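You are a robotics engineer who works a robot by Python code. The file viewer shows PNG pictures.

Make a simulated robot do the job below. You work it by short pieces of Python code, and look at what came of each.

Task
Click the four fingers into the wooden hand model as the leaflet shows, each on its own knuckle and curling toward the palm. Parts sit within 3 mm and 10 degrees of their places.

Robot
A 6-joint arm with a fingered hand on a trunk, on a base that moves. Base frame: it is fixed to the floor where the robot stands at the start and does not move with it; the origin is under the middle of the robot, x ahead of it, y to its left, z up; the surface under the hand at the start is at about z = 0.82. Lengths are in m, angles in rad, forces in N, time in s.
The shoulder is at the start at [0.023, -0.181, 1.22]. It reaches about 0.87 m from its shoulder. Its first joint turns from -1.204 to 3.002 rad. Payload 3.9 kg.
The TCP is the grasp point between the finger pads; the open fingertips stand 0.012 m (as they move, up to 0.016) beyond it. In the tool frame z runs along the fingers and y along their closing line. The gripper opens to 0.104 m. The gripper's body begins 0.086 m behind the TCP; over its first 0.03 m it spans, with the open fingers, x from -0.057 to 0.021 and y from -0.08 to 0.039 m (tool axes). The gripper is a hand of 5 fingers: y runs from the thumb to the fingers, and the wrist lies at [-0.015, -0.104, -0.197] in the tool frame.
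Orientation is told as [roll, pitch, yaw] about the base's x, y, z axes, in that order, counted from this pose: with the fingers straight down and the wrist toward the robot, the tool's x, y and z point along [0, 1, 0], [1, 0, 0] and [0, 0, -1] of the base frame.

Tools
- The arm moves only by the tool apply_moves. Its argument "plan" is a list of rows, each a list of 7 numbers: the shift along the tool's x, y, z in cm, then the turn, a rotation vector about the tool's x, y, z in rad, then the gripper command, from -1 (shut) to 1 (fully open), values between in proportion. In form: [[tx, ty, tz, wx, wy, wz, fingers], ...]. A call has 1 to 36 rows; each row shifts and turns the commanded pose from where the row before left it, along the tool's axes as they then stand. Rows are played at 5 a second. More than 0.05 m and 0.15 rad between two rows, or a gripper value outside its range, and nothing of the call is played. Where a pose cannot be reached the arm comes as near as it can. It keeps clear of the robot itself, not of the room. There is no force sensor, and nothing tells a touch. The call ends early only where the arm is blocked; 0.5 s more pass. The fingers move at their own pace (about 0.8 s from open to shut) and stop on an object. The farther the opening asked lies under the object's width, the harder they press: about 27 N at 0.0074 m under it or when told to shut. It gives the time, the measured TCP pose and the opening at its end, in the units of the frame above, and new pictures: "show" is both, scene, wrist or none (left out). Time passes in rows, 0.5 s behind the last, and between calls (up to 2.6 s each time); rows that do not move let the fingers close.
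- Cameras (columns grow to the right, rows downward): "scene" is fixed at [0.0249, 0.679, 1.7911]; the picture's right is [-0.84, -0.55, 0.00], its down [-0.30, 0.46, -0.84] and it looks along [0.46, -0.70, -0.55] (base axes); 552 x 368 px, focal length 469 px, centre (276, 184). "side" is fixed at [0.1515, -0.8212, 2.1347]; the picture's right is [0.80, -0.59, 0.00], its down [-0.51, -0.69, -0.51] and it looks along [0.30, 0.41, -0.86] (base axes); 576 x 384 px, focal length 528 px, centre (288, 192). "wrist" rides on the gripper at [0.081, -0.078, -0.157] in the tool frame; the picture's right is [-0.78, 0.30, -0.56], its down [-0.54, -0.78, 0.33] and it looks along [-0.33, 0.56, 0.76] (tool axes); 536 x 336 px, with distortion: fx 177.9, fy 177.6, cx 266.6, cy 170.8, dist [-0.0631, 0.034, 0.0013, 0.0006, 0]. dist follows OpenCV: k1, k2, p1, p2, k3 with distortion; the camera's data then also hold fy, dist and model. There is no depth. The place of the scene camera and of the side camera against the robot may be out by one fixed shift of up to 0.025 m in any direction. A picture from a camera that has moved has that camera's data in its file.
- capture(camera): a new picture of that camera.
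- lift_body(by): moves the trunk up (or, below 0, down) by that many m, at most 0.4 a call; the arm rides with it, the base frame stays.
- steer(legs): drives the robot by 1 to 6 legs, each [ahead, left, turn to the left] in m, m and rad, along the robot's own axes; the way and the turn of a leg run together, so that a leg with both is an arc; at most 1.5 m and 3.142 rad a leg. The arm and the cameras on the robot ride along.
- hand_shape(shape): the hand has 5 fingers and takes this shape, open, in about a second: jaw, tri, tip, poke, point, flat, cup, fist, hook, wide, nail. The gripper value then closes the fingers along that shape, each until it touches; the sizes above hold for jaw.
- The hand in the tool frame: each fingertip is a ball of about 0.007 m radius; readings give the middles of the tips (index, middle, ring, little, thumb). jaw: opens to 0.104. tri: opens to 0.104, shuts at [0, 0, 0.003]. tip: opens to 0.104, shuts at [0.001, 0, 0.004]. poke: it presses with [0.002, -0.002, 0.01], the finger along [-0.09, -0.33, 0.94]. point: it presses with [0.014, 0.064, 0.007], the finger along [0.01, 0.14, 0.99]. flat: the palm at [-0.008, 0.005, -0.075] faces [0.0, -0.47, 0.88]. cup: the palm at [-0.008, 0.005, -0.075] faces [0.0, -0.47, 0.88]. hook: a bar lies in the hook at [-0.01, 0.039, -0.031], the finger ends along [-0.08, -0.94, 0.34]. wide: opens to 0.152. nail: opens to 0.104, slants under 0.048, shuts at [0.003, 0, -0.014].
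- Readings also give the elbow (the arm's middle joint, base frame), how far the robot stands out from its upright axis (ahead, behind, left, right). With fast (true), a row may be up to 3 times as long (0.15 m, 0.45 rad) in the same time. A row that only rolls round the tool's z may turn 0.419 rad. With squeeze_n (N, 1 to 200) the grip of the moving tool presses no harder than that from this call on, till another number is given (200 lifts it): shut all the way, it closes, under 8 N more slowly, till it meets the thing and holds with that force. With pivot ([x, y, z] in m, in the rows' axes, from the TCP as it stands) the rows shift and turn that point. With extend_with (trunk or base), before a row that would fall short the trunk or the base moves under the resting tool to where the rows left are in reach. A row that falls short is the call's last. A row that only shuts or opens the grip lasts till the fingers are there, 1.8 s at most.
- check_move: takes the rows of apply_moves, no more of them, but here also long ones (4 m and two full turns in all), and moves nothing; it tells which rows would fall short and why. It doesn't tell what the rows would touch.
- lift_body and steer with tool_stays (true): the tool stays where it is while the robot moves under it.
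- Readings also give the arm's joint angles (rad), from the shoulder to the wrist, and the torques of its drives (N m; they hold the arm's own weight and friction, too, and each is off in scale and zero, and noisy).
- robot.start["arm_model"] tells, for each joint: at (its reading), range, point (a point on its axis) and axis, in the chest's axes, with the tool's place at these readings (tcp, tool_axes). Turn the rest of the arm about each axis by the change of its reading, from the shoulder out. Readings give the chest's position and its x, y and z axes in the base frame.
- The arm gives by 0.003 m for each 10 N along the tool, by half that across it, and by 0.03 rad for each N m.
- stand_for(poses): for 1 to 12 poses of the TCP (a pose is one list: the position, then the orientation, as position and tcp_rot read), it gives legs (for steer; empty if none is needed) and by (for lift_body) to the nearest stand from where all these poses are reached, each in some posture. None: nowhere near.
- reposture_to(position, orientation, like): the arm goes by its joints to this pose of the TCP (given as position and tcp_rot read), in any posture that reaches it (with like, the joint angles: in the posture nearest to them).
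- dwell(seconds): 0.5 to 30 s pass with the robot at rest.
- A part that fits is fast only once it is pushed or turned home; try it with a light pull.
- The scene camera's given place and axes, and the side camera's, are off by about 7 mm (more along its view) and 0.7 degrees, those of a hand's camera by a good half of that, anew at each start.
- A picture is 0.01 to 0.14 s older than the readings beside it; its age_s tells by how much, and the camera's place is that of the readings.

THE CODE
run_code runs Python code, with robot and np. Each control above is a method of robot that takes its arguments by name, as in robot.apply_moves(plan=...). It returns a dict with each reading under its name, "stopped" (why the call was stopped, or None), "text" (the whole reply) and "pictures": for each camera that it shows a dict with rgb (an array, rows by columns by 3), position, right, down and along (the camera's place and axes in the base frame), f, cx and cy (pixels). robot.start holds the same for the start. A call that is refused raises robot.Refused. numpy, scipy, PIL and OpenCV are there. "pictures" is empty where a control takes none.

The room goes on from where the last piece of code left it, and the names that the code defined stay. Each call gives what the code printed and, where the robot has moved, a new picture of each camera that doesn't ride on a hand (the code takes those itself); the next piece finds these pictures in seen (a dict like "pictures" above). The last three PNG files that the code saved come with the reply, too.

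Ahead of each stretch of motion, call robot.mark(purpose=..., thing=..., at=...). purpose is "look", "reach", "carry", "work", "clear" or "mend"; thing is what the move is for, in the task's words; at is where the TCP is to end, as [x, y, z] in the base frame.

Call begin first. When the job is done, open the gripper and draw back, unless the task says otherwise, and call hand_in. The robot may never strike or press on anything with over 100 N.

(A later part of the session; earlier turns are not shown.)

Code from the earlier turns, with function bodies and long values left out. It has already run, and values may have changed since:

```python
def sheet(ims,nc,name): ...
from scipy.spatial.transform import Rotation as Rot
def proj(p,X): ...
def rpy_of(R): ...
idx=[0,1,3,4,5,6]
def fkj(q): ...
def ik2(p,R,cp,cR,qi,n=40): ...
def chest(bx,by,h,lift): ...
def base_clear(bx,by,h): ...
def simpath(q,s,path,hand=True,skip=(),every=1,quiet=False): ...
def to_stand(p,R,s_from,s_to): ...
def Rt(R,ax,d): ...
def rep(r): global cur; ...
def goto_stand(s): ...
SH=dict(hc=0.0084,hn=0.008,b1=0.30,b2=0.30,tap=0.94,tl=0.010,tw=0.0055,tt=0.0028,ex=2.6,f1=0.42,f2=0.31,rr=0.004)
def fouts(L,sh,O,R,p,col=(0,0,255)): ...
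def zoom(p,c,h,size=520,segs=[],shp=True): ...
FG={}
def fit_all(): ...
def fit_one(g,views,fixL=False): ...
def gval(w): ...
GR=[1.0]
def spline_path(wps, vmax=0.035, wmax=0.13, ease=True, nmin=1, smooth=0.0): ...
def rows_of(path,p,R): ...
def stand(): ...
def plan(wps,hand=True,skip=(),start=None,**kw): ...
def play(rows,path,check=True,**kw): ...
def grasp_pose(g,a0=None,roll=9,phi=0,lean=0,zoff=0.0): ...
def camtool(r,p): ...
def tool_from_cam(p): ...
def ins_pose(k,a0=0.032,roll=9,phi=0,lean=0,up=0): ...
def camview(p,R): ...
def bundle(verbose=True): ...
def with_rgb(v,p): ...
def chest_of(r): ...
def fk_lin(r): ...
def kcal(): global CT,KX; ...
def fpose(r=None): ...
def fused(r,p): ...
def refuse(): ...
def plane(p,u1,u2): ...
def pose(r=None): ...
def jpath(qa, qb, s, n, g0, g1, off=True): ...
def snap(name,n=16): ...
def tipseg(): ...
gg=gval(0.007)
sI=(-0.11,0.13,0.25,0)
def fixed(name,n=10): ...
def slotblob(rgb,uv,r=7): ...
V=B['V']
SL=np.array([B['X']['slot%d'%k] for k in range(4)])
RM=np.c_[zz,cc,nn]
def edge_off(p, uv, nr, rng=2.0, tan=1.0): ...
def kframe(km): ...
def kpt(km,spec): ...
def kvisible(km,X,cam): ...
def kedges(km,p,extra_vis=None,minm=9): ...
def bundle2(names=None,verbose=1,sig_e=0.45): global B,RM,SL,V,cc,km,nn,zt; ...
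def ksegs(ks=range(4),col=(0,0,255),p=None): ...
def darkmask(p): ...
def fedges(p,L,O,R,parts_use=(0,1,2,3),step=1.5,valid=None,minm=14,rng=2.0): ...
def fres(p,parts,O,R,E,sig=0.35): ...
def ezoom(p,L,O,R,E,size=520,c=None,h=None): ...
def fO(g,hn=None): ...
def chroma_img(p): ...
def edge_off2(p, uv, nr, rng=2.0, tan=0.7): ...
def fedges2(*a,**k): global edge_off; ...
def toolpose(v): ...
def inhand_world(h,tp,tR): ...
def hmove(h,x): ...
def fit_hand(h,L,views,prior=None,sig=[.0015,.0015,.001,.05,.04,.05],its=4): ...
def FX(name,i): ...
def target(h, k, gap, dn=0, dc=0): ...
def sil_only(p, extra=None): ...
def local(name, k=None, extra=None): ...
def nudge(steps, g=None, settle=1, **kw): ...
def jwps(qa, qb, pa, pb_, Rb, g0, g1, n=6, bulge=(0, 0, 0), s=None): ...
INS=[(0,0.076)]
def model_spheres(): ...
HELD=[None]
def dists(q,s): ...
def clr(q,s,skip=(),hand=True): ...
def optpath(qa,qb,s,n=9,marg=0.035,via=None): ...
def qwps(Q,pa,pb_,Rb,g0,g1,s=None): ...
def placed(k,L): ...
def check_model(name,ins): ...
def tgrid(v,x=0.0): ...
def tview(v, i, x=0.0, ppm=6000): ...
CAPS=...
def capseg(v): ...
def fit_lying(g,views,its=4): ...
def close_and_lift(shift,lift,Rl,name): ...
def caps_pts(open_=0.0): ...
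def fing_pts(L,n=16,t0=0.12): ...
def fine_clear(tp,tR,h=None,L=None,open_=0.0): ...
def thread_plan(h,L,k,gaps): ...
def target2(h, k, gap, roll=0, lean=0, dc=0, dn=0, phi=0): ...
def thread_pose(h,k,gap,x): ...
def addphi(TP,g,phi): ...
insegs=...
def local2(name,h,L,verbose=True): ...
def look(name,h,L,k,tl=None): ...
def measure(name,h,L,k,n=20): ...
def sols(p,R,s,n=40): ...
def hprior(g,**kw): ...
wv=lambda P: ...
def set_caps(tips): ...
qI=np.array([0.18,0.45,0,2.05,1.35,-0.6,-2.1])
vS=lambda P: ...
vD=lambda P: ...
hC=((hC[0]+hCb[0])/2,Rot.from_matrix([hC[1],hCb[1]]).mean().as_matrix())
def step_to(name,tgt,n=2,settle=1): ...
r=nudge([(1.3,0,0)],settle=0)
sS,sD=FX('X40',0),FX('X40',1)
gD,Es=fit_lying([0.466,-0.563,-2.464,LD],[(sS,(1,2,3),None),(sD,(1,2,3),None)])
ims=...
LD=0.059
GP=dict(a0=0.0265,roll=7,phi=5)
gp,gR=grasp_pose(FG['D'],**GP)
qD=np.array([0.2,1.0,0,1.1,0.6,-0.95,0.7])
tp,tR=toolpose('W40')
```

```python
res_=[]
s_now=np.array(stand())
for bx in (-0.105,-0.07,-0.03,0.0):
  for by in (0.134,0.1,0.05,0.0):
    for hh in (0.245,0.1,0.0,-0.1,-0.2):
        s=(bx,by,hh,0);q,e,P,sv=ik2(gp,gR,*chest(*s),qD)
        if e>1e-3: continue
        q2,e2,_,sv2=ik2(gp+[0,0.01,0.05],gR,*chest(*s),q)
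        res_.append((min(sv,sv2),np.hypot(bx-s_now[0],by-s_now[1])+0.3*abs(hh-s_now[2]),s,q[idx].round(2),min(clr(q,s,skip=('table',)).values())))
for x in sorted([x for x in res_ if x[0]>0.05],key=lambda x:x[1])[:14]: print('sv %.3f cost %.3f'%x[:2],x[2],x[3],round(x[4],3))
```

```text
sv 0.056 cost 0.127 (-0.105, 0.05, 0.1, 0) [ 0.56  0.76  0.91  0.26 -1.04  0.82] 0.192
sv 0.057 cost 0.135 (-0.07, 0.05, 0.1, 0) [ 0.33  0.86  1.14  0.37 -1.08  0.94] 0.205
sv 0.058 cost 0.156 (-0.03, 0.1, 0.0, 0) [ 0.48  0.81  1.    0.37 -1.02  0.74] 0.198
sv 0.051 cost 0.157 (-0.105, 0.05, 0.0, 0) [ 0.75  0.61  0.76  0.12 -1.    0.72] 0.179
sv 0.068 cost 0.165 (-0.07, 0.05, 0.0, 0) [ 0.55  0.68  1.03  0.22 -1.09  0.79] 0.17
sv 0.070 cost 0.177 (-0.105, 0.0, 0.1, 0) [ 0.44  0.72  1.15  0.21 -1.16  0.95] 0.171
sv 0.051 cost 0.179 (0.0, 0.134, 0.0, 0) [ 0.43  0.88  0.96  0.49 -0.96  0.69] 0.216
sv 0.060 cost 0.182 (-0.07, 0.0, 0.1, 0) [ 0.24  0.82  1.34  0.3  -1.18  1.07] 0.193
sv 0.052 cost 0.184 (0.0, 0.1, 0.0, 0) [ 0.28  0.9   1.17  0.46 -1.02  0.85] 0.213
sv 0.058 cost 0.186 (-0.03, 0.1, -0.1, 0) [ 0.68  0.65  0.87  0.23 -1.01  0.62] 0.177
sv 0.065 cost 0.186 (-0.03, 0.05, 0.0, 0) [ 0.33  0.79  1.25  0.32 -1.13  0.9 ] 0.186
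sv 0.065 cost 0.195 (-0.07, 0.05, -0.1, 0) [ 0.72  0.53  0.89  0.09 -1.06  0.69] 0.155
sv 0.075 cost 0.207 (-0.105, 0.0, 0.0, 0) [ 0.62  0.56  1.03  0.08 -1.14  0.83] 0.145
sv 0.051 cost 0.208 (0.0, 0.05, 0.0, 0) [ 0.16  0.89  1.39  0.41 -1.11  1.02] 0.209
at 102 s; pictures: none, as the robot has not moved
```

```python
sP=(-0.07,0.05,0.06,0)
qg,e,_,sv=ik2(gp,gR,*chest(*sP),qD);print(qg.round(2),e,sv)
pp=gp+[0.0,0.008,0.055];pR=gR
qp,e,_,sv=ik2(pp,pR,*chest(*sP),qg);print(qp.round(2),e,sv)
s=stand()
for t in np.linspace(0,1,5):
    st=tuple(np.array(s)+(np.array(sP)-s)*t);print(t,{k:round(float(v),3) for k,v in clr(qp,st).items() if v<0.1})
tp,tR=pose();g1=gval(0.052)
W=[(tp+RM@[0.002,0.0,-0.02],Rt(tR,'y',1),g1),(tp+RM@[0.009,0.0,-0.05],Rt(tR,'y',3),g1),(tp+RM@[0.013,0,-0.075],Rt(tR,'y',4),g1),(tp+RM@[0.014,0.004,-0.095],Rt(tR,'y',5),g1)]
qa,_=simpath(np.array(cur['joint angles']),s,[(w[0],w[1]) for w in W])
Q=optpath(qa,qp,s,n=10)
cp,cR=chest(*s)
for q in Q: 
    a,b,J,_=fkj(q);print(q[idx].round(2),(cp+cR@a).round(3),'sv %.3f'%np.linalg.svd(J)[1][-1],{k:round(float(v),3) for k,v in clr(q,s).items() if v<0.06})
```

```text
[ 0.43  0.78  0.    1.1   0.3  -1.09  0.87] 5.027221500715758e-06 0.06581874277534559
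[ 0.41  0.86  0.    1.26  0.36 -1.24  0.91] 1.542776972573648e-07 0.06285444686953713
0.0 {'table': 0.071}
0.25 {'table': 0.071}
0.5 {'table': 0.071}
0.75 {'table': 0.071}
1.0 {'table': 0.071}
0 [0.51  0.086 1.026] [ 0.19  0.4   2.06  1.2  -0.69 -1.99] e 0.0000 mg 0.45 sv 0.052 model 0.008
1 [0.481 0.079 1.033] [ 0.12  0.47  2.18  1.14 -0.68 -1.85] e 0.0000 mg 0.33 sv 0.052 model 0.011
2 [0.457 0.072 1.037] [ 0.04  0.53  2.27  1.1  -0.64 -1.76] e 0.0000 mg 0.25 sv 0.050 model 0.026
3 [0.439 0.064 1.038] [-0.03  0.62  2.33  1.08 -0.57 -1.67] e 0.0000 mg 0.19 sv 0.047 model 0.041
[-0.03  0.62  2.33  1.08 -0.57 -1.67] [0.439 0.064 1.038] sv 0.047 {'model': 0.041}
[-0.04  0.78  2.35  0.95 -0.63 -1.41] [0.441 0.032 1.034] sv 0.049 {'model': 0.033}
[-0.03  0.89  2.32  0.84 -0.69 -1.14] [ 0.453 -0.005  1.027] sv 0.044 {'model': 0.034}
[-0.01  0.95  2.26  0.77 -0.76 -0.87] [ 0.469 -0.048  1.015] sv 0.040 {'model': 0.048}
[ 0.02  0.97  2.17  0.7  -0.82 -0.61] [ 0.486 -0.093  0.999] sv 0.040 {}
[ 0.06  0.97  2.06  0.65 -0.9  -0.35] [ 0.5   -0.141  0.98 ] sv 0.044 {}
[ 0.11  0.95  1.93  0.6  -0.97 -0.09] [ 0.512 -0.191  0.961] sv 0.050 {}
[ 0.17  0.93  1.79  0.54 -1.04  0.16] [ 0.52  -0.24   0.941] sv 0.057 {}
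[ 0.24  0.9   1.62  0.49 -1.12  0.41] [ 0.523 -0.289  0.922] sv 0.062 {}
[ 0.32  0.88  1.45  0.43 -1.18  0.66] [ 0.522 -0.337  0.904] sv 0.065 {}
[ 0.41  0.86  1.26  0.36 -1.24  0.91] [ 0.515 -0.382  0.888] sv 0.063 {}
at 102 s; pictures: none, as the robot has not moved
```

```python
robot.mark(purpose='clear',thing='ring finger',at=[float(v) for v in W[-1][0]])
tp,tR=pose();dn=tR.T@np.array([0,0,-0.0025])*100
rows0=[[*map(float,dn),0,0,0,gg],[0,0,0,0,0,0,gval(0.027)],[0,0,0,0,0,0,gval(0.044)]]
GR[0]=gval(0.048)
rows,path=plan(W,start=(tp,tR),vmax=0.02)
r=play(rows0+rows,path)
fixed('X41',12);check_model('X41',INS)
```

```text
6 rows [-0.03  0.62  2.33  1.08 -0.57 -1.67] {'mg': 0.19, 'sv': 0.047, 'e': 0.0, 'model': 0.009, 'self': 0.053}
check: every row is in reach
fingertips at the last pose, as now bent (base frame): [[0.437, 0.078, 1.033], [0.439, 0.077, 1.049], [0.441, 0.072, 1.065], [0.431, 0.068, 1.083], [0.442, 0.054, 1.033]]
t 105.8 stopped None | p [0.4378, 0.0626, 1.0364] rot [-1.438, -0.141, 1.816] w 0.0514 
 q [-0.028, 0.572, 0.0, 2.335, 1.049, -0.607, -1.688] base [-0.1054, 0.1339, 0.245] chest [-0.1225, 0.1255, 1.2229] [0.9696, 0.2403, -0.0463] 
 tq [6.66, 5.96, 0.03, 5.76, -0.41, 1.0, 0.19]
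 err mm [-1.2 -0.5 -2.2] deg [ 0.06 -0.32 -0.32]
 tips [[0.0059, 0.0329, 0.0043], [-0.0109, 0.0323, 0.0036], [-0.0282, 0.0336, 0.0003], [-0.0432, 0.0357, -0.0121], [-0.0002, -0.0337, 0.0037]]
at 106 s; pictures: scene, side, a.png
```

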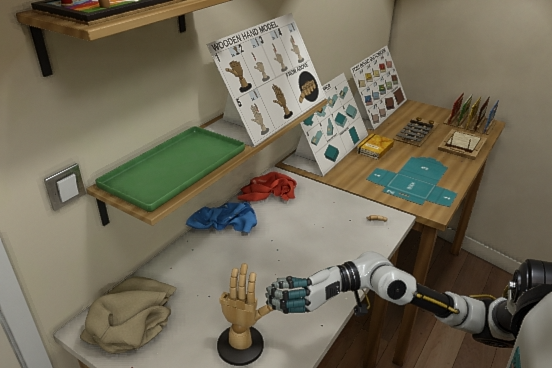

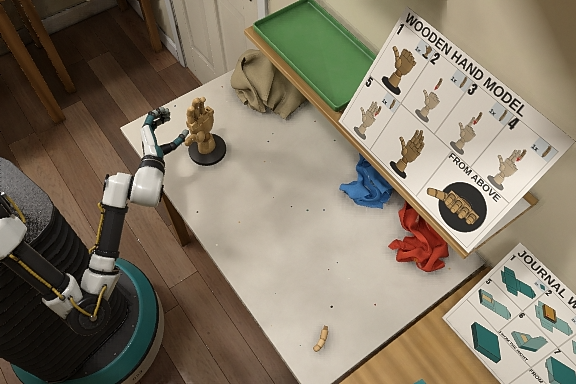

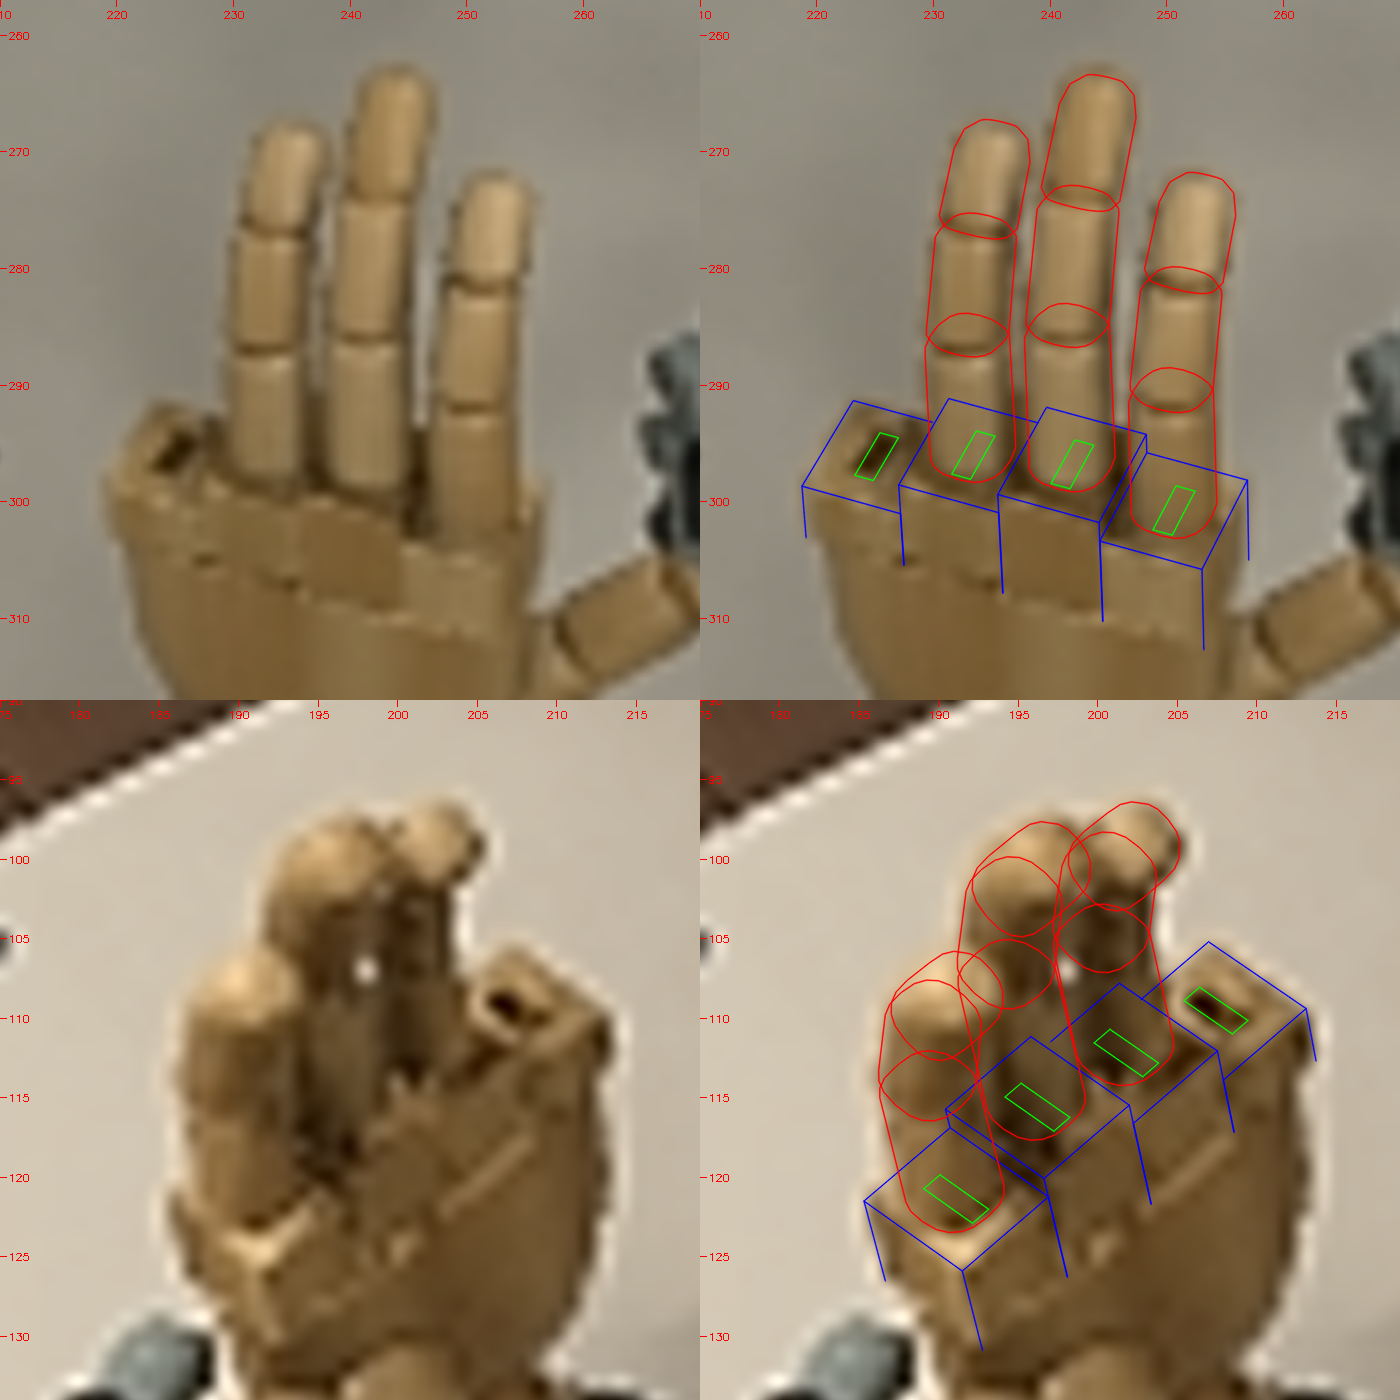

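```python
s=stand();qa=np.array(cur['joint angles']);Q=optpath(qa,qp,s,n=10)
pb_,Rb_=to_stand(pp,pR,sP,s)
wps=qwps(Q,pose()[0],pb_,Rb_,GR[0],gval(0.036))
rows,path=plan(wps,wmax=0.14)
robot.mark(purpose='reach',thing='little finger',at=[float(v) for v in gp])
c=robot.check_move(plan=rows);print(c['text'][:200])
if len(rows)<=36 and 'every row is in reach' in c['text']:
    r=play(rows,path,check=False)
    r=rep(robot.steer(legs=[goto_stand(sP)]))
    q=snap('W42',12);fixed('W42',6)
    cC=proj(q,fO(FG['D'])[0]+fO(FG['D'])[1]@[0.025,0.005,0])[0]
    sheet([zoom(q,cC,40,700),zoom(q,cC,40,700,fouts(LD,SH,*fO(FG['D']),q,(255,0,0)))],2,'a.png')
```

```text
23 rows [ 0.41  0.86  1.26  0.36 -1.24  0.91] {'mg': 0.17, 'sv': 0.041, 'e': 0.0001, 'model': 0.031}
every row is in reach
fingertips at the last pose, as now bent (base frame): [[0.545, -0.401, 0.883], [0.532, -0.412, 0.882], [0.519, -0.424, 0.884], [0.51, -0.437, 0.895], [0.495, -0.356, 0.884]]
t 111.7 stopped None | p [0.5171, -0.3805, 0.8863] rot [0.087, 0.003, -0.823] w 0.0359 
 q [0.405, 0.855, 0.0, 1.297, 0.353, -1.264, 0.916] base [-0.1054, 0.1339, 0.245] chest [-0.1211, 0.1238, 1.2221] [0.9696, 0.2404, -0.0468] 
 tq [10.36, 14.51, 0.14, 5.06, -1.38, 0.6, 0.14]
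 err mm [0.2 1.3 0.1] deg [0.01 0.17 0.4 ]
 tips [[0.0061, 0.0247, 0.004], [-0.0113, 0.0251, 0.0044], [-0.0267, 0.0255, 0.0012], [-0.0431, 0.0284, -0.0121], [0.0005, -0.0255, 0.0038]]
leg [ 0.0223 -0.0884] -0.185
t 113.5 stopped None | p [0.447, -0.5694, 0.8869] rot [0.086, 0.0, -1.007] w 0.0359 
 q [0.405, 0.853, 0.0, 1.299, 0.353, -1.264, 0.918] base [-0.0699, 0.0469, 0.055] chest [-0.0866, 0.0431, 1.2219] [0.9972, 0.059, -0.0469] 
 tq [9.99, 15.21, 0.15, 5.06, -1.34, 0.57, 0.14]
kcal rms [0.0009 0.0009 0.001  0.0013 0.0014 0.0012] 88
W42 fk [ 0.4479 -0.5683  0.8871] cam [ 0.448  -0.569   0.8874] read [0.447, -0.5694, 0.8869]
at 114 s; pictures: scene, side, a.png
```

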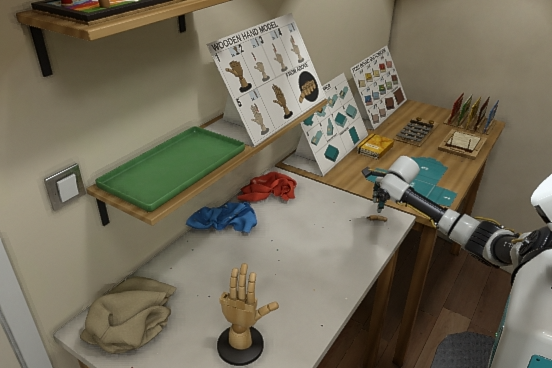

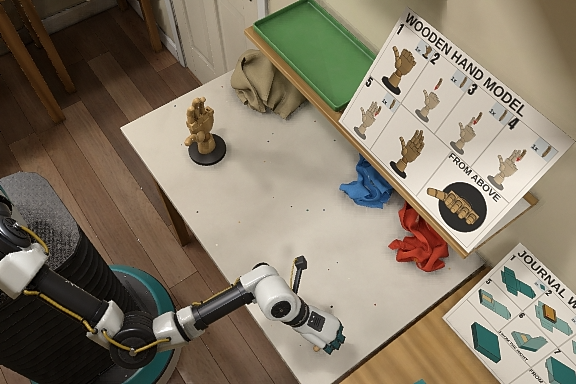

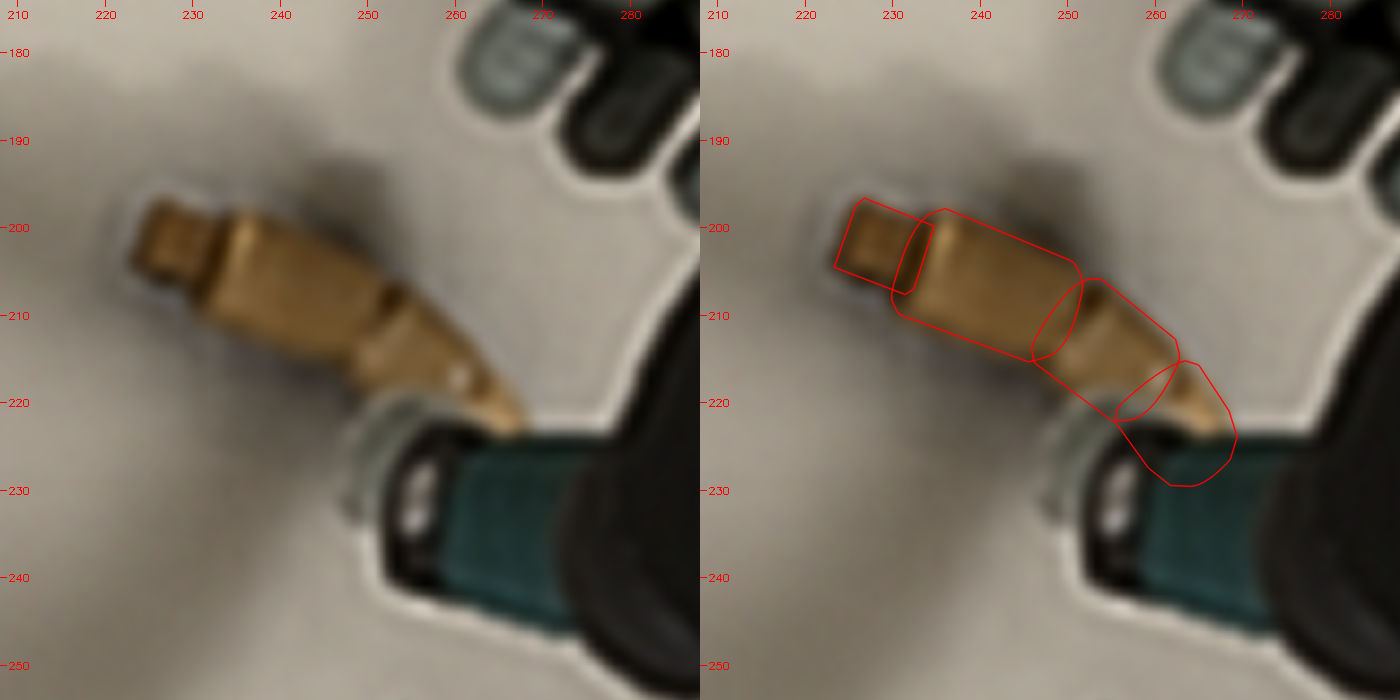

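```python
gD2,_=fit_lying(FG['D'],[(V['W42'],(0,1,2),lambda P:(P[:,1]<216)),(FX('X40',0),(1,2,3),None),(FX('X40',1),(1,2,3),None)])
FG['D']=gD2;gp,gR=grasp_pose(FG['D'],**GP)
tp,tR=pose();gz=gp.copy();gz[2]=0.8308
W=[(gp+[0,0.001,0.028],gR,GR[0]),(gp+[0,0,0.012],gR,GR[0])]
rows,path=plan(W,vmax=0.015,wmax=0.08)
r2,p2=plan([(gz,gR,GR[0])],start=(W[-1][0],gR),vmax=0.005,ease=False)
r=play(rows+r2+[[0,0,0,0,0,0,GR[0]]],path+p2)
q=snap('W43',12);tp,tR=toolpose('W43');O,R=fO(FG['D'])
print('finger in tool',tR.T@(O-tp),'want',gR.T@(O-gp), 'rot',np.degrees(Rot.from_matrix(tR@gR.T).as_rotvec()))
sheet([zoom(q,(254,203),40,700),zoom(q,(254,203),40,700,fouts(LD,SH,O,R,q,(255,0,0)))],2,'a.png')
```

```text
[ 0.4663 -0.5622 -2.4544  0.059 ]
4 rows [ 0.43  0.79  1.14  0.31 -1.13  0.87] {'mg': 0.78, 'sv': 0.065, 'e': 0.0, 'table': 0.028}
3 rows [ 0.43  0.77  1.11  0.3  -1.09  0.87] {'mg': 0.89, 'sv': 0.067, 'e': 0.0001, 'table': 0.014}
check: every row is in reach
fingertips at the last pose, as now bent (base frame): [[0.464, -0.599, 0.828], [0.449, -0.608, 0.826], [0.436, -0.617, 0.828], [0.423, -0.628, 0.84], [0.431, -0.559, 0.828]]
t 115.3 stopped None | p [0.4452, -0.5813, 0.8328] rot [0.087, 0.0, -1.005] w 0.0364 
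 q [0.403, 0.792, 0.0, 1.143, 0.305, -1.107, 0.885] base [-0.0699, 0.047, 0.055] chest [-0.0866, 0.0433, 1.2219] [0.9972, 0.0591, -0.0468] 
 tq [8.67, 14.25, 0.1, 4.45, -1.12, 0.23, 0.18]
 err mm [-0.8 -1.5  1.2] deg [-0.08  0.05  0.05]
 tips [[0.0061, 0.0247, 0.004], [-0.0109, 0.0248, 0.002], [-0.0267, 0.0255, 0.0012], [-0.0431, 0.0284, -0.0121], [0.0005, -0.0255, 0.0038]]
kcal rms [0.0009 0.0008 0.001  0.0013 0.0014 0.0011] 90
W43 fk [ 0.4447 -0.5807  0.832 ] cam [ 0.4446 -0.5804  0.8326] read [0.4452, -0.5813, 0.8328]
finger in tool [ 0.0277 -0.004   0.0065] want [ 0.0262 -0.0032  0.0066] rot [-0.0715  0.0729  0.035 ]
at 115 s; pictures: scene, side, a.png
```

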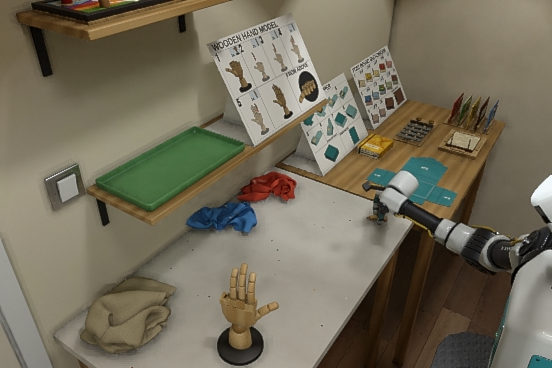

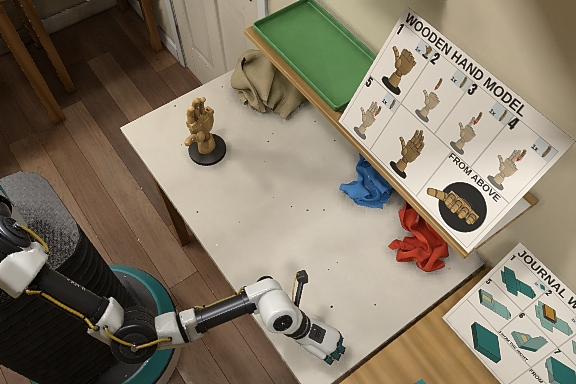

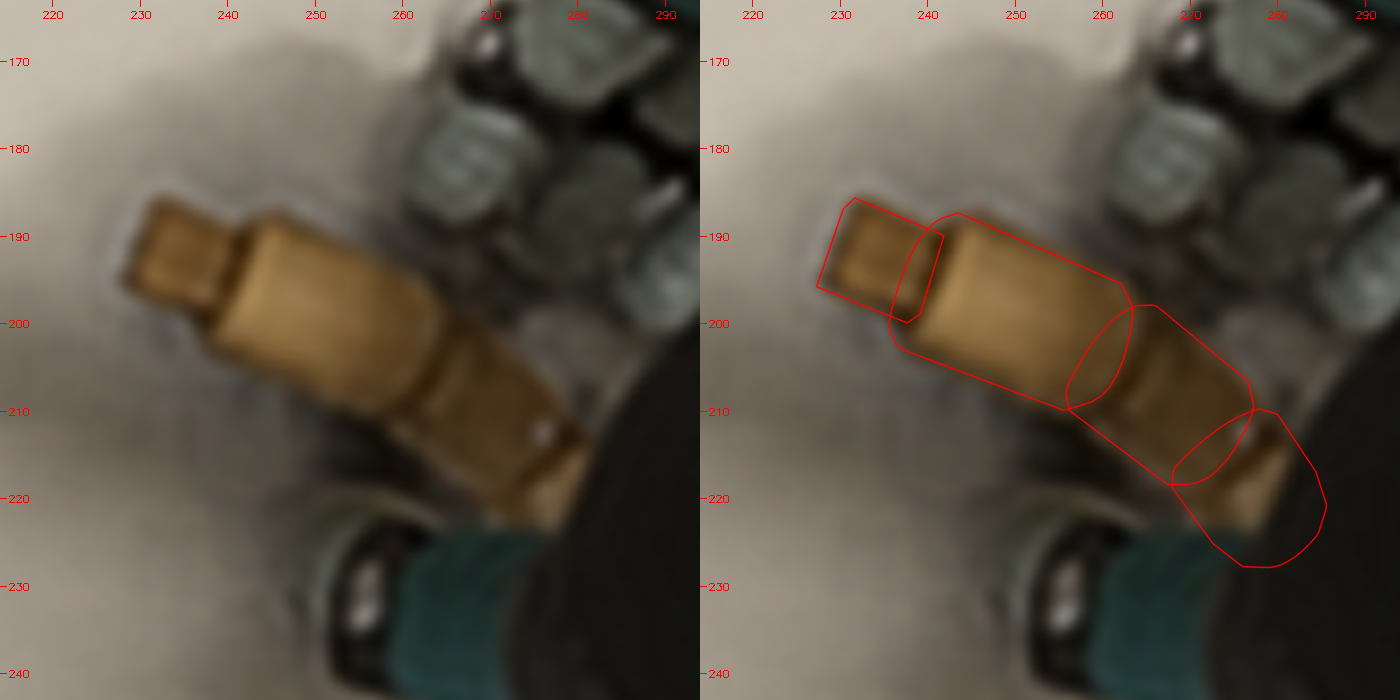

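```python
CARRY=['little finger',[float(v) for v in target(hprior(FG['D'],**GP),3,0)[0]]]
close_and_lift(list(gR@[0.0002,-0.0006,0]+[0,0,-0.0001]),np.array([0.003,0.01,0.048]),np.eye(3),'W44')
```

```text
t 116.9 stopped None | p [0.444, -0.5801, 0.8306] rot [0.085, 0.002, -1.007] w 0.0186 
 q [0.403, 0.791, 0.0, 1.143, 0.305, -1.108, 0.887] base [-0.0699, 0.047, 0.055] chest [-0.0866, 0.0431, 1.2219] [0.9972, 0.059, -0.0468] 
 tq [9.53, 14.16, 0.14, 5.06, -1.03, 0.29, 0.14]
[[0.0058, 0.0153, 0.0029], [-0.0111, 0.0163, 0.0024], [-0.0282, 0.0114, -0.0004], [-0.0428, 0.0141, -0.0114], [0.0004, -0.0098, 0.0013]]
kcal rms [0.0009 0.0008 0.001  0.0013 0.0014 0.0011] 92
W44a fk [ 0.4445 -0.5803  0.8314] cam [ 0.4444 -0.5799  0.8312] read [0.444, -0.5801, 0.8306]
9 rows [ 0.43  0.83  1.25  0.34 -1.23  0.89] {'mg': 0.78, 'sv': 0.065, 'e': 0.0001, 'table': 0.018}
t 119.2 stopped None | p [0.4467, -0.5691, 0.8788] rot [0.085, 0.002, -1.007] w 0.0157 
 q [0.396, 0.845, 0.0, 1.286, 0.344, -1.244, 0.92] base [-0.0699, 0.047, 0.055] chest [-0.0865, 0.0429, 1.2219] [0.9972, 0.059, -0.047] 
 tq [10.16, 15.22, 0.13, 5.46, -1.24, 0.44, 0.17]
 err mm [-0.9  1.  -1.1] deg [-0.03  0.06 -0.  ]
 tips [[0.0058, 0.0159, 0.004], [-0.011, 0.0153, 0.003], [-0.0268, 0.011, 0.0009], [-0.0419, 0.0118, -0.012], [0.0004, -0.0098, 0.0013]]
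kcal rms [0.0009 0.0008 0.001  0.0013 0.0014 0.0011] 94
W44b fk [ 0.4467 -0.5693  0.8783] cam [ 0.448  -0.5691  0.8792] read [0.4467, -0.5691, 0.8788]
at 119 s; pictures: scene, side, a.png
```

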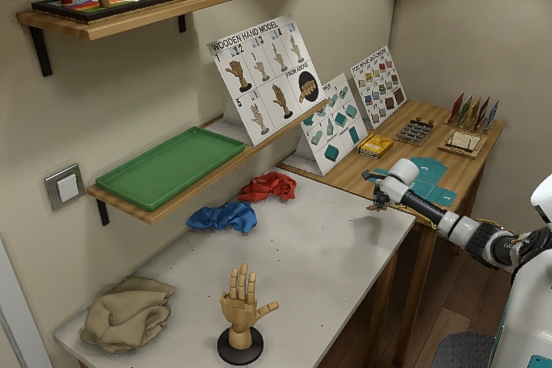

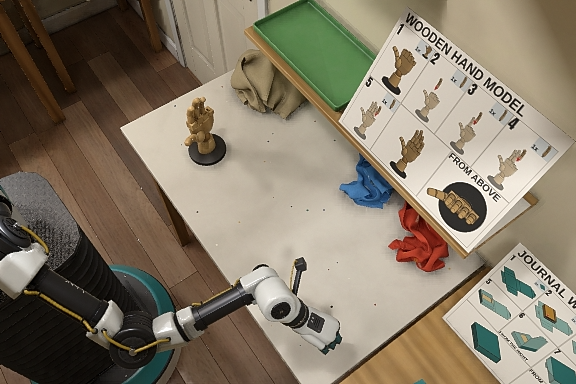

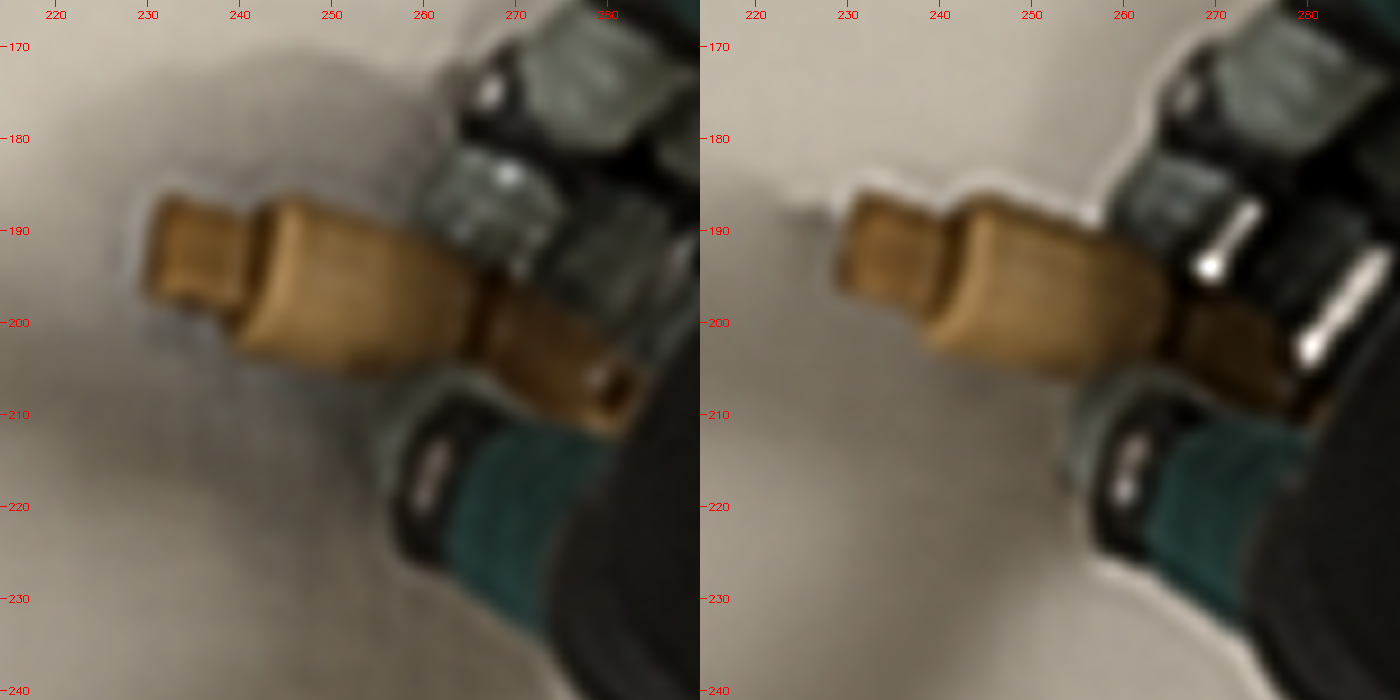

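```python
HELD[0]=1;fixed('W44b',12)
tp,tR=toolpose('W44a');O,R=fO(FG['D']);hD0=(tR.T@(O-tp),tR.T@R);print(hD0)
hD0=(np.array([0.0262,-0.0038,0.0057]),Rot.from_euler('z',-7,degrees=True).as_matrix()@hD0[1])
VWD=[(V['W44b'],toolpose('W44b'),(0,1),wv)]
hD,Es=fit_hand(hD0,LD,VWD,sig=[.0015,.002,.0007,.02,.02,.1])
ims=[];O,R=inhand_world(hD,*toolpose('W44b'))
for p,hw in ((V['W44b'],35),(FX('W44b',0),18),(FX('W44b',1),18)):
    c=proj(p,O+R@[0.02,0.003,0])[0];ims.append(zoom(p,c,hw,520,fouts(LD,SH,O,R,p,(255,0,0))))
for p,hw in ((V['W44b'],35),(FX('W44b',0),18),(FX('W44b',1),18)):
    c=proj(p,O+R@[0.02,0.003,0])[0];ims.append(zoom(p,c,hw,520))
sheet(ims,3,'a.png')
set_caps([[0.0058, 0.0152, 0.004], [-0.011, 0.0153, 0.003], [-0.0268, 0.011, 0.0009], [-0.0419, 0.0122, -0.012], [0.0004, -0.0102, 0.0013]])
for gap in (0,0.005,0.010,0.014):
  for roll in (-4,-2,0,2):
    c=fine_clear(*target2(hD,3,gap,roll,0),hD,LD);print(gap,roll,{str(a):round(float(v)*1e3,1) for a,v in c.items() if v<0.009})
```

```text
(array([ 0.0277, -0.0036,  0.0057]), array([[-0.9887, -0.1226, -0.0864],
       [ 0.1229, -0.9924,  0.0012],
       [-0.0859, -0.0094,  0.9963]]))
dx [ 0.0006  0.0002 -0.0004 -0.0029 -0.0014  0.0116  0.4172] 
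 sd [0.0004 0.0005 0.0008 0.0202 0.0197 0.0129 0.121 ] cost 8.6/44 
 tenon tip [ 0.0369 -0.0056  0.0063] base [ 0.0269 -0.0032  0.0054] a [-0.969  0.231 -0.088] n [-0.0872  0.0137  0.9961]
0 -4 {'thumb': 2.0, 'ring': 7.3, 'little': 3.2, 'palm': 5.2, 'held': 4.8}
0 -2 {'thumb': 2.9, 'ring': 5.9, 'little': 1.4, 'palm': 4.3, 'held': 4.8}
0 0 {'thumb': 3.8, 'index': 8.8, 'middle': 8.4, 'ring': 4.5, 'little': -0.3, 'palm': 3.3, 'held': 4.8}
0 2 {'thumb': 4.8, 'index': 7.8, 'middle': 7.3, 'ring': 3.1, 'little': -1.9, 'palm': 2.3, 'held': 4.8}
0.005 -4 {'thumb': 1.8, 'ring': 8.4, 'little': 5.9, 'palm': 6.3, 'held': 4.8}
0.005 -2 {'thumb': 2.8, 'ring': 6.9, 'little': 3.9, 'palm': 5.3, 'held': 4.8}
0.005 0 {'thumb': 3.9, 'index': 8.8, 'ring': 5.6, 'little': 2.1, 'palm': 4.1, 'held': 4.8}
0.005 2 {'thumb': 4.9, 'index': 7.9, 'middle': 8.2, 'ring': 4.1, 'little': 0.2, 'palm': 3.0, 'held': 4.8}
0.01 -4 {'thumb': 1.6, 'little': 8.7, 'palm': 7.1, 'held': 4.8}
0.01 -2 {'thumb': 2.8, 'ring': 8.1, 'little': 6.6, 'palm': 6.3, 'held': 4.8}
0.01 0 {'thumb': 3.9, 'index': 8.8, 'ring': 6.7, 'little': 4.6, 'palm': 5.2, 'held': 4.8}
0.01 2 {'thumb': 5.0, 'index': 7.9, 'ring': 5.3, 'little': 2.5, 'palm': 4.1, 'held': 4.8}
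0.014 -4 {'thumb': 1.0, 'palm': 7.8, 'held': 4.8}
0.014 -2 {'thumb': 2.3, 'little': 8.8, 'palm': 7.0, 'held': 4.8}
0.014 0 {'thumb': 3.6, 'index': 8.8, 'ring': 8.1, 'little': 6.8, 'palm': 5.9, 'held': 4.8}
0.014 2 {'thumb': 4.9, 'index': 7.8, 'ring': 6.9, 'little': 4.9, 'palm': 4.9, 'held': 4.8}
at 119 s; pictures: a.png
```

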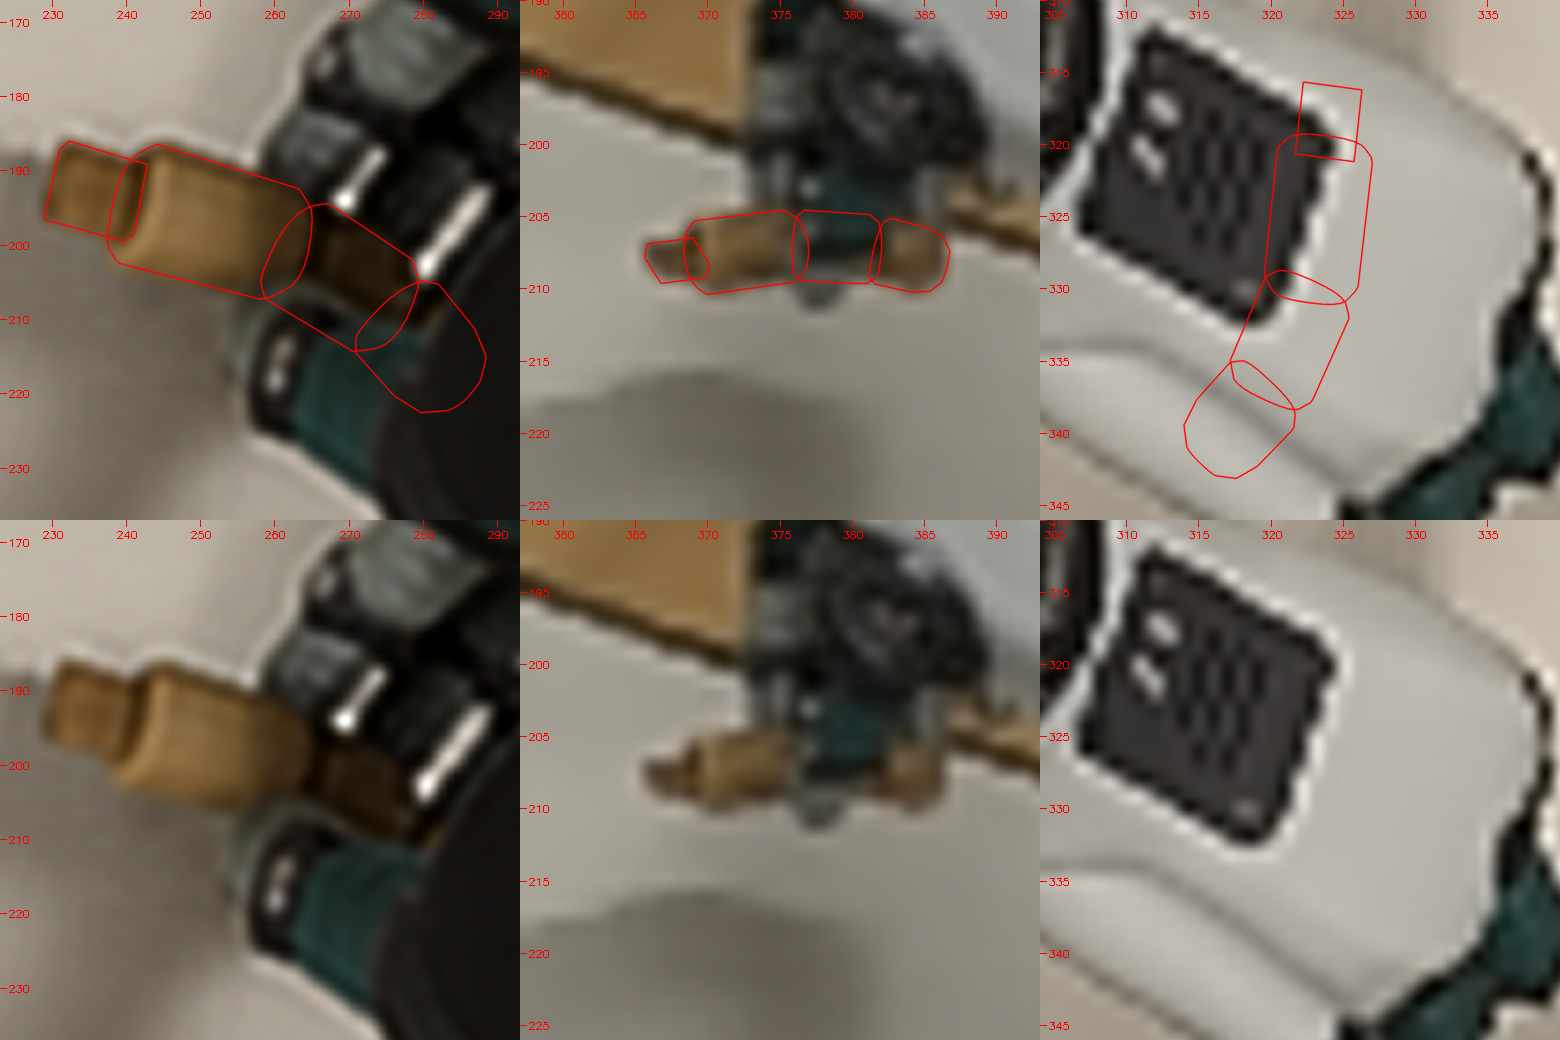

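```python
t44=toolpose('W44b')
VWD=[(V['W44b'],t44,(0,1),wv),(FX('W44b',0),t44,(0,1,3),lambda P:((P[:,0]<374.5))|((P[:,0]>383)&(P[:,1]>206.5)))]
hD,Es=fit_hand(hD0,LD,VWD,sig=[.0015,.002,.001,.03,.03,.1])
HOV=dict(roll=1,lean=0)
gaps=np.array([0.014,0.024,0.036,0.05,0.065,0.08,0.095,0.108])
TP=addphi(thread_plan(hD,LD,3,gaps),gaps,10)
for g_,pr in zip(gaps,TP):
    print(g_,pr[0].round(3),{str(a):round(float(v)*1e3,1) for a,v in fine_clear(*pr,hD,LD).items() if v<0.025})
for s in (sI,(-0.09,0.135,0.245,0)):
    qT,_=simpath(qI,s,[target2(hD,3,0)]+TP,every=2)
```

```text
dx [ 0.001  -0.0002 -0.0016 -0.005  -0.0027  0.0071  0.3635] 
 sd [0.0002 0.0004 0.0006 0.0294 0.0189 0.0133 0.1124] cost 12.3/67 
 tenon tip [ 0.0372 -0.0062  0.0052] base [ 0.0273 -0.0038  0.0043] a [-0.9678  0.2352 -0.0897] n [-0.0884  0.0161  0.996 ]
gap 14 [0. 0.] [0. 0. 0.] {'thumb': 4.2, 'index': 9.4, 'middle': 11.8, 'ring': 8.7, 'little': 6.8, 'palm': 4.6, 'held': 4.8}
gap 24 [5.  0.6] [ 1.1  0.6 -2.5] {'thumb': 5.6, 'index': 9.0, 'middle': 11.9, 'ring': 10.9, 'palm': 5.1, 'held': 5.9}
gap 36 [11.5  1.3] [ 2.9  2.8 -4.1] {'thumb': 5.5, 'index': 8.2, 'palm': 5.3, 'held': 7.6}
gap 50 [18.   2.8] [ 4.4  5.3 -4.1] {'thumb': 7.0, 'index': 9.4, 'palm': 7.2, 'held': 8.4}
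gap 65 [23.4  4.7] [ 5.6  6.9 -3.2] {'held': 8.9}
gap 80 [27.9  6.4] [ 6.7  8.4 -2.1] {}
gap 95 [31.7  8. ] [ 7.6  9.6 -1. ] {}
gap 108 [35.3  9.4] [ 8.5 10.7 -0. ] {}
0.014 [0.552 0.096 1.024] {'thumb': 4.2, 'index': 9.4, 'middle': 11.8, 'ring': 8.7, 'little': 6.8, 'palm': 4.6, 'held': 4.8}
0.024 [0.554 0.091 1.034] {'thumb': 5.6, 'index': 9.0, 'middle': 11.9, 'ring': 10.9, 'little': 12.8, 'palm': 5.1, 'held': 5.9}
0.036 [0.557 0.085 1.046] {'thumb': 5.5, 'index': 8.2, 'middle': 13.9, 'ring': 16.0, 'little': 22.6, 'palm': 5.3, 'held': 7.6}
0.05 [0.559 0.079 1.06 ] {'thumb': 7.0, 'index': 10.1, 'middle': 18.5, 'ring': 24.7, 'palm': 8.2, 'held': 8.1}
0.065 [0.563 0.075 1.075] {'thumb': 15.6, 'index': 15.7, 'palm': 19.4, 'held': 7.4}
0.08 [0.565 0.071 1.09 ] {'held': 10.0}
0.095 [0.568 0.067 1.105] {'held': 20.1}
0.108 [0.57  0.064 1.118] {}
0 [0.552 0.097 1.01 ] [ 0.32  0.32  1.86  1.28 -0.68 -2.07] e 0.0000 mg 0.65 sv 0.051 model -0.023
2 [0.554 0.091 1.034] [ 0.33  0.31  1.91  1.15 -0.67 -1.91] e 0.0000 mg 0.60 sv 0.053 model -0.006
4 [0.559 0.079 1.06 ] [ 0.39  0.33  1.95  0.99 -0.76 -1.61] e 0.0000 mg 0.57 sv 0.062 model 0.004
6 [0.565 0.071 1.09 ] [ 0.5   0.39  1.94  1.01 -0.91 -1.42] e 0.0000 mg 0.58 sv 0.069 model -0.001
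8 [0.57  0.064 1.118] [ 0.61  0.44  1.9   1.06 -1.04 -1.29] e 0.0000 mg 0.61 sv 0.074 model 0.015
0 [0.552 0.097 1.01 ] [ 0.26  0.34  1.94  1.26 -0.67 -2.03] e 0.0001 mg 0.58 sv 0.050 model -0.023
2 [0.554 0.091 1.034] [ 0.27  0.33  1.98  1.13 -0.66 -1.88] e 0.0000 mg 0.53 sv 0.053 model -0.006
4 [0.559 0.079 1.06 ] [ 0.33  0.35  2.02  0.98 -0.76 -1.57] e 0.0000 mg 0.49 sv 0.062 model 0.004
6 [0.565 0.071 1.09 ] [ 0.44  0.42  2.01  1.   -0.9  -1.37] e 0.0000 mg 0.50 sv 0.067 model -0.001
8 [0.57  0.064 1.118] [ 0.56  0.48  1.98  1.06 -1.03 -1.24] e 0.0000 mg 0.53 sv 0.072 model 0.015
at 119 s; pictures: none, as the robot has not moved
```

```python
def handsegs(p,tl):
    tp,tR=tl;sg=[]
    for x,col in((-0.052,(255,255,0)),(-0.017,(255,128,0)),(0.018,(255,0,255))):
        P=np.array([[x,0.005+0.88*s_,-0.075+0.47*s_] for s_ in np.linspace(-0.06,0.03,6)]);sg.append((proj(p,tp+P@tR.T),col))
    return sg
print(insegs(FX('W36',1))[0])
```

```text
(array([[0.4984, 0.079 , 0.9921],
       [0.4966, 0.0776, 0.9921],
       [0.4936, 0.0765, 0.9921],
       [0.4905, 0.076 , 0.9921],
       [0.4883, 0.0764, 0.9921],
       [0.4864, 0.0776, 0.9921],
       [0.485 , 0.0794, 0.9921],
       [0.4839, 0.0824, 0.9921],
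       [0.4834, 0.0855, 0.9921],
       [0.4838, 0.0878, 0.9921],
       [0.484 , 0.0878, 1.0205],
       [0.4851, 0.0896, 1.0205],
       [0.4868, 0.091 , 1.0205],
       [0.4897, 0.092 , 1.0205],
       [0.4901, 0.0906, 1.0225],
       [0.4926, 0.091 , 1.0225],
       [0.4944, 0.0907, 1.0225],
       [0.4959, 0.0898, 1.0225],
       [0.4968, 0.091 , 1.0205],
       [0.4982, 0.0892, 1.0205],
       [0.4992, 0.0863, 1.0205],
       [0.4997, 0.0832, 1.0205],
       [0.4993, 0.081 , 1.0205],
       [0.4995, 0.0809, 0.9921],
       [0.4984, 0.079 , 0.9921]]), (0, 255, 255))
at 119 s; pictures: none, as the robot has not moved
```

```python
def handsegs(tl):
    tp,tR=tl;sg=[]
    for x,col in((-0.052,(255,255,0)),(-0.017,(255,128,0)),(0.018,(255,0,255))):
        P=np.array([[x,0.005+0.88*s_,-0.075+0.47*s_] for s_ in np.linspace(-0.06,0.03,6)]);sg.append((tp+P@tR.T,col))
    for k,c in CAPS.items():
        c=np.array(c);sg.append((tp+c[:,:3]@tR.T,(0,255,0)))
    return sg
ims=[]
for nm in ('W34','W35','W40'):
    p=FX(nm,1);tl=toolpose(nm);c=proj(p,tl[0]+tl[1]@[-0.015,0,-0.055])[0]
    ims.append(zoom(p,c,30,600,handsegs(tl)+insegs(p)[2::3]))
for nm in ('W34','W35','W40'):
    p=FX(nm,1);tl=toolpose(nm);c=proj(p,tl[0]+tl[1]@[-0.015,0,-0.055])[0]
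    q_=dict(p);q_['rgb']=(255*(p['rgb']/255.)**0.55).astype(np.uint8);ims.append(zoom(q_,c,30,600))
sheet(ims,3,'a.png')
```

```text
at 119 s; pictures: a.png
```

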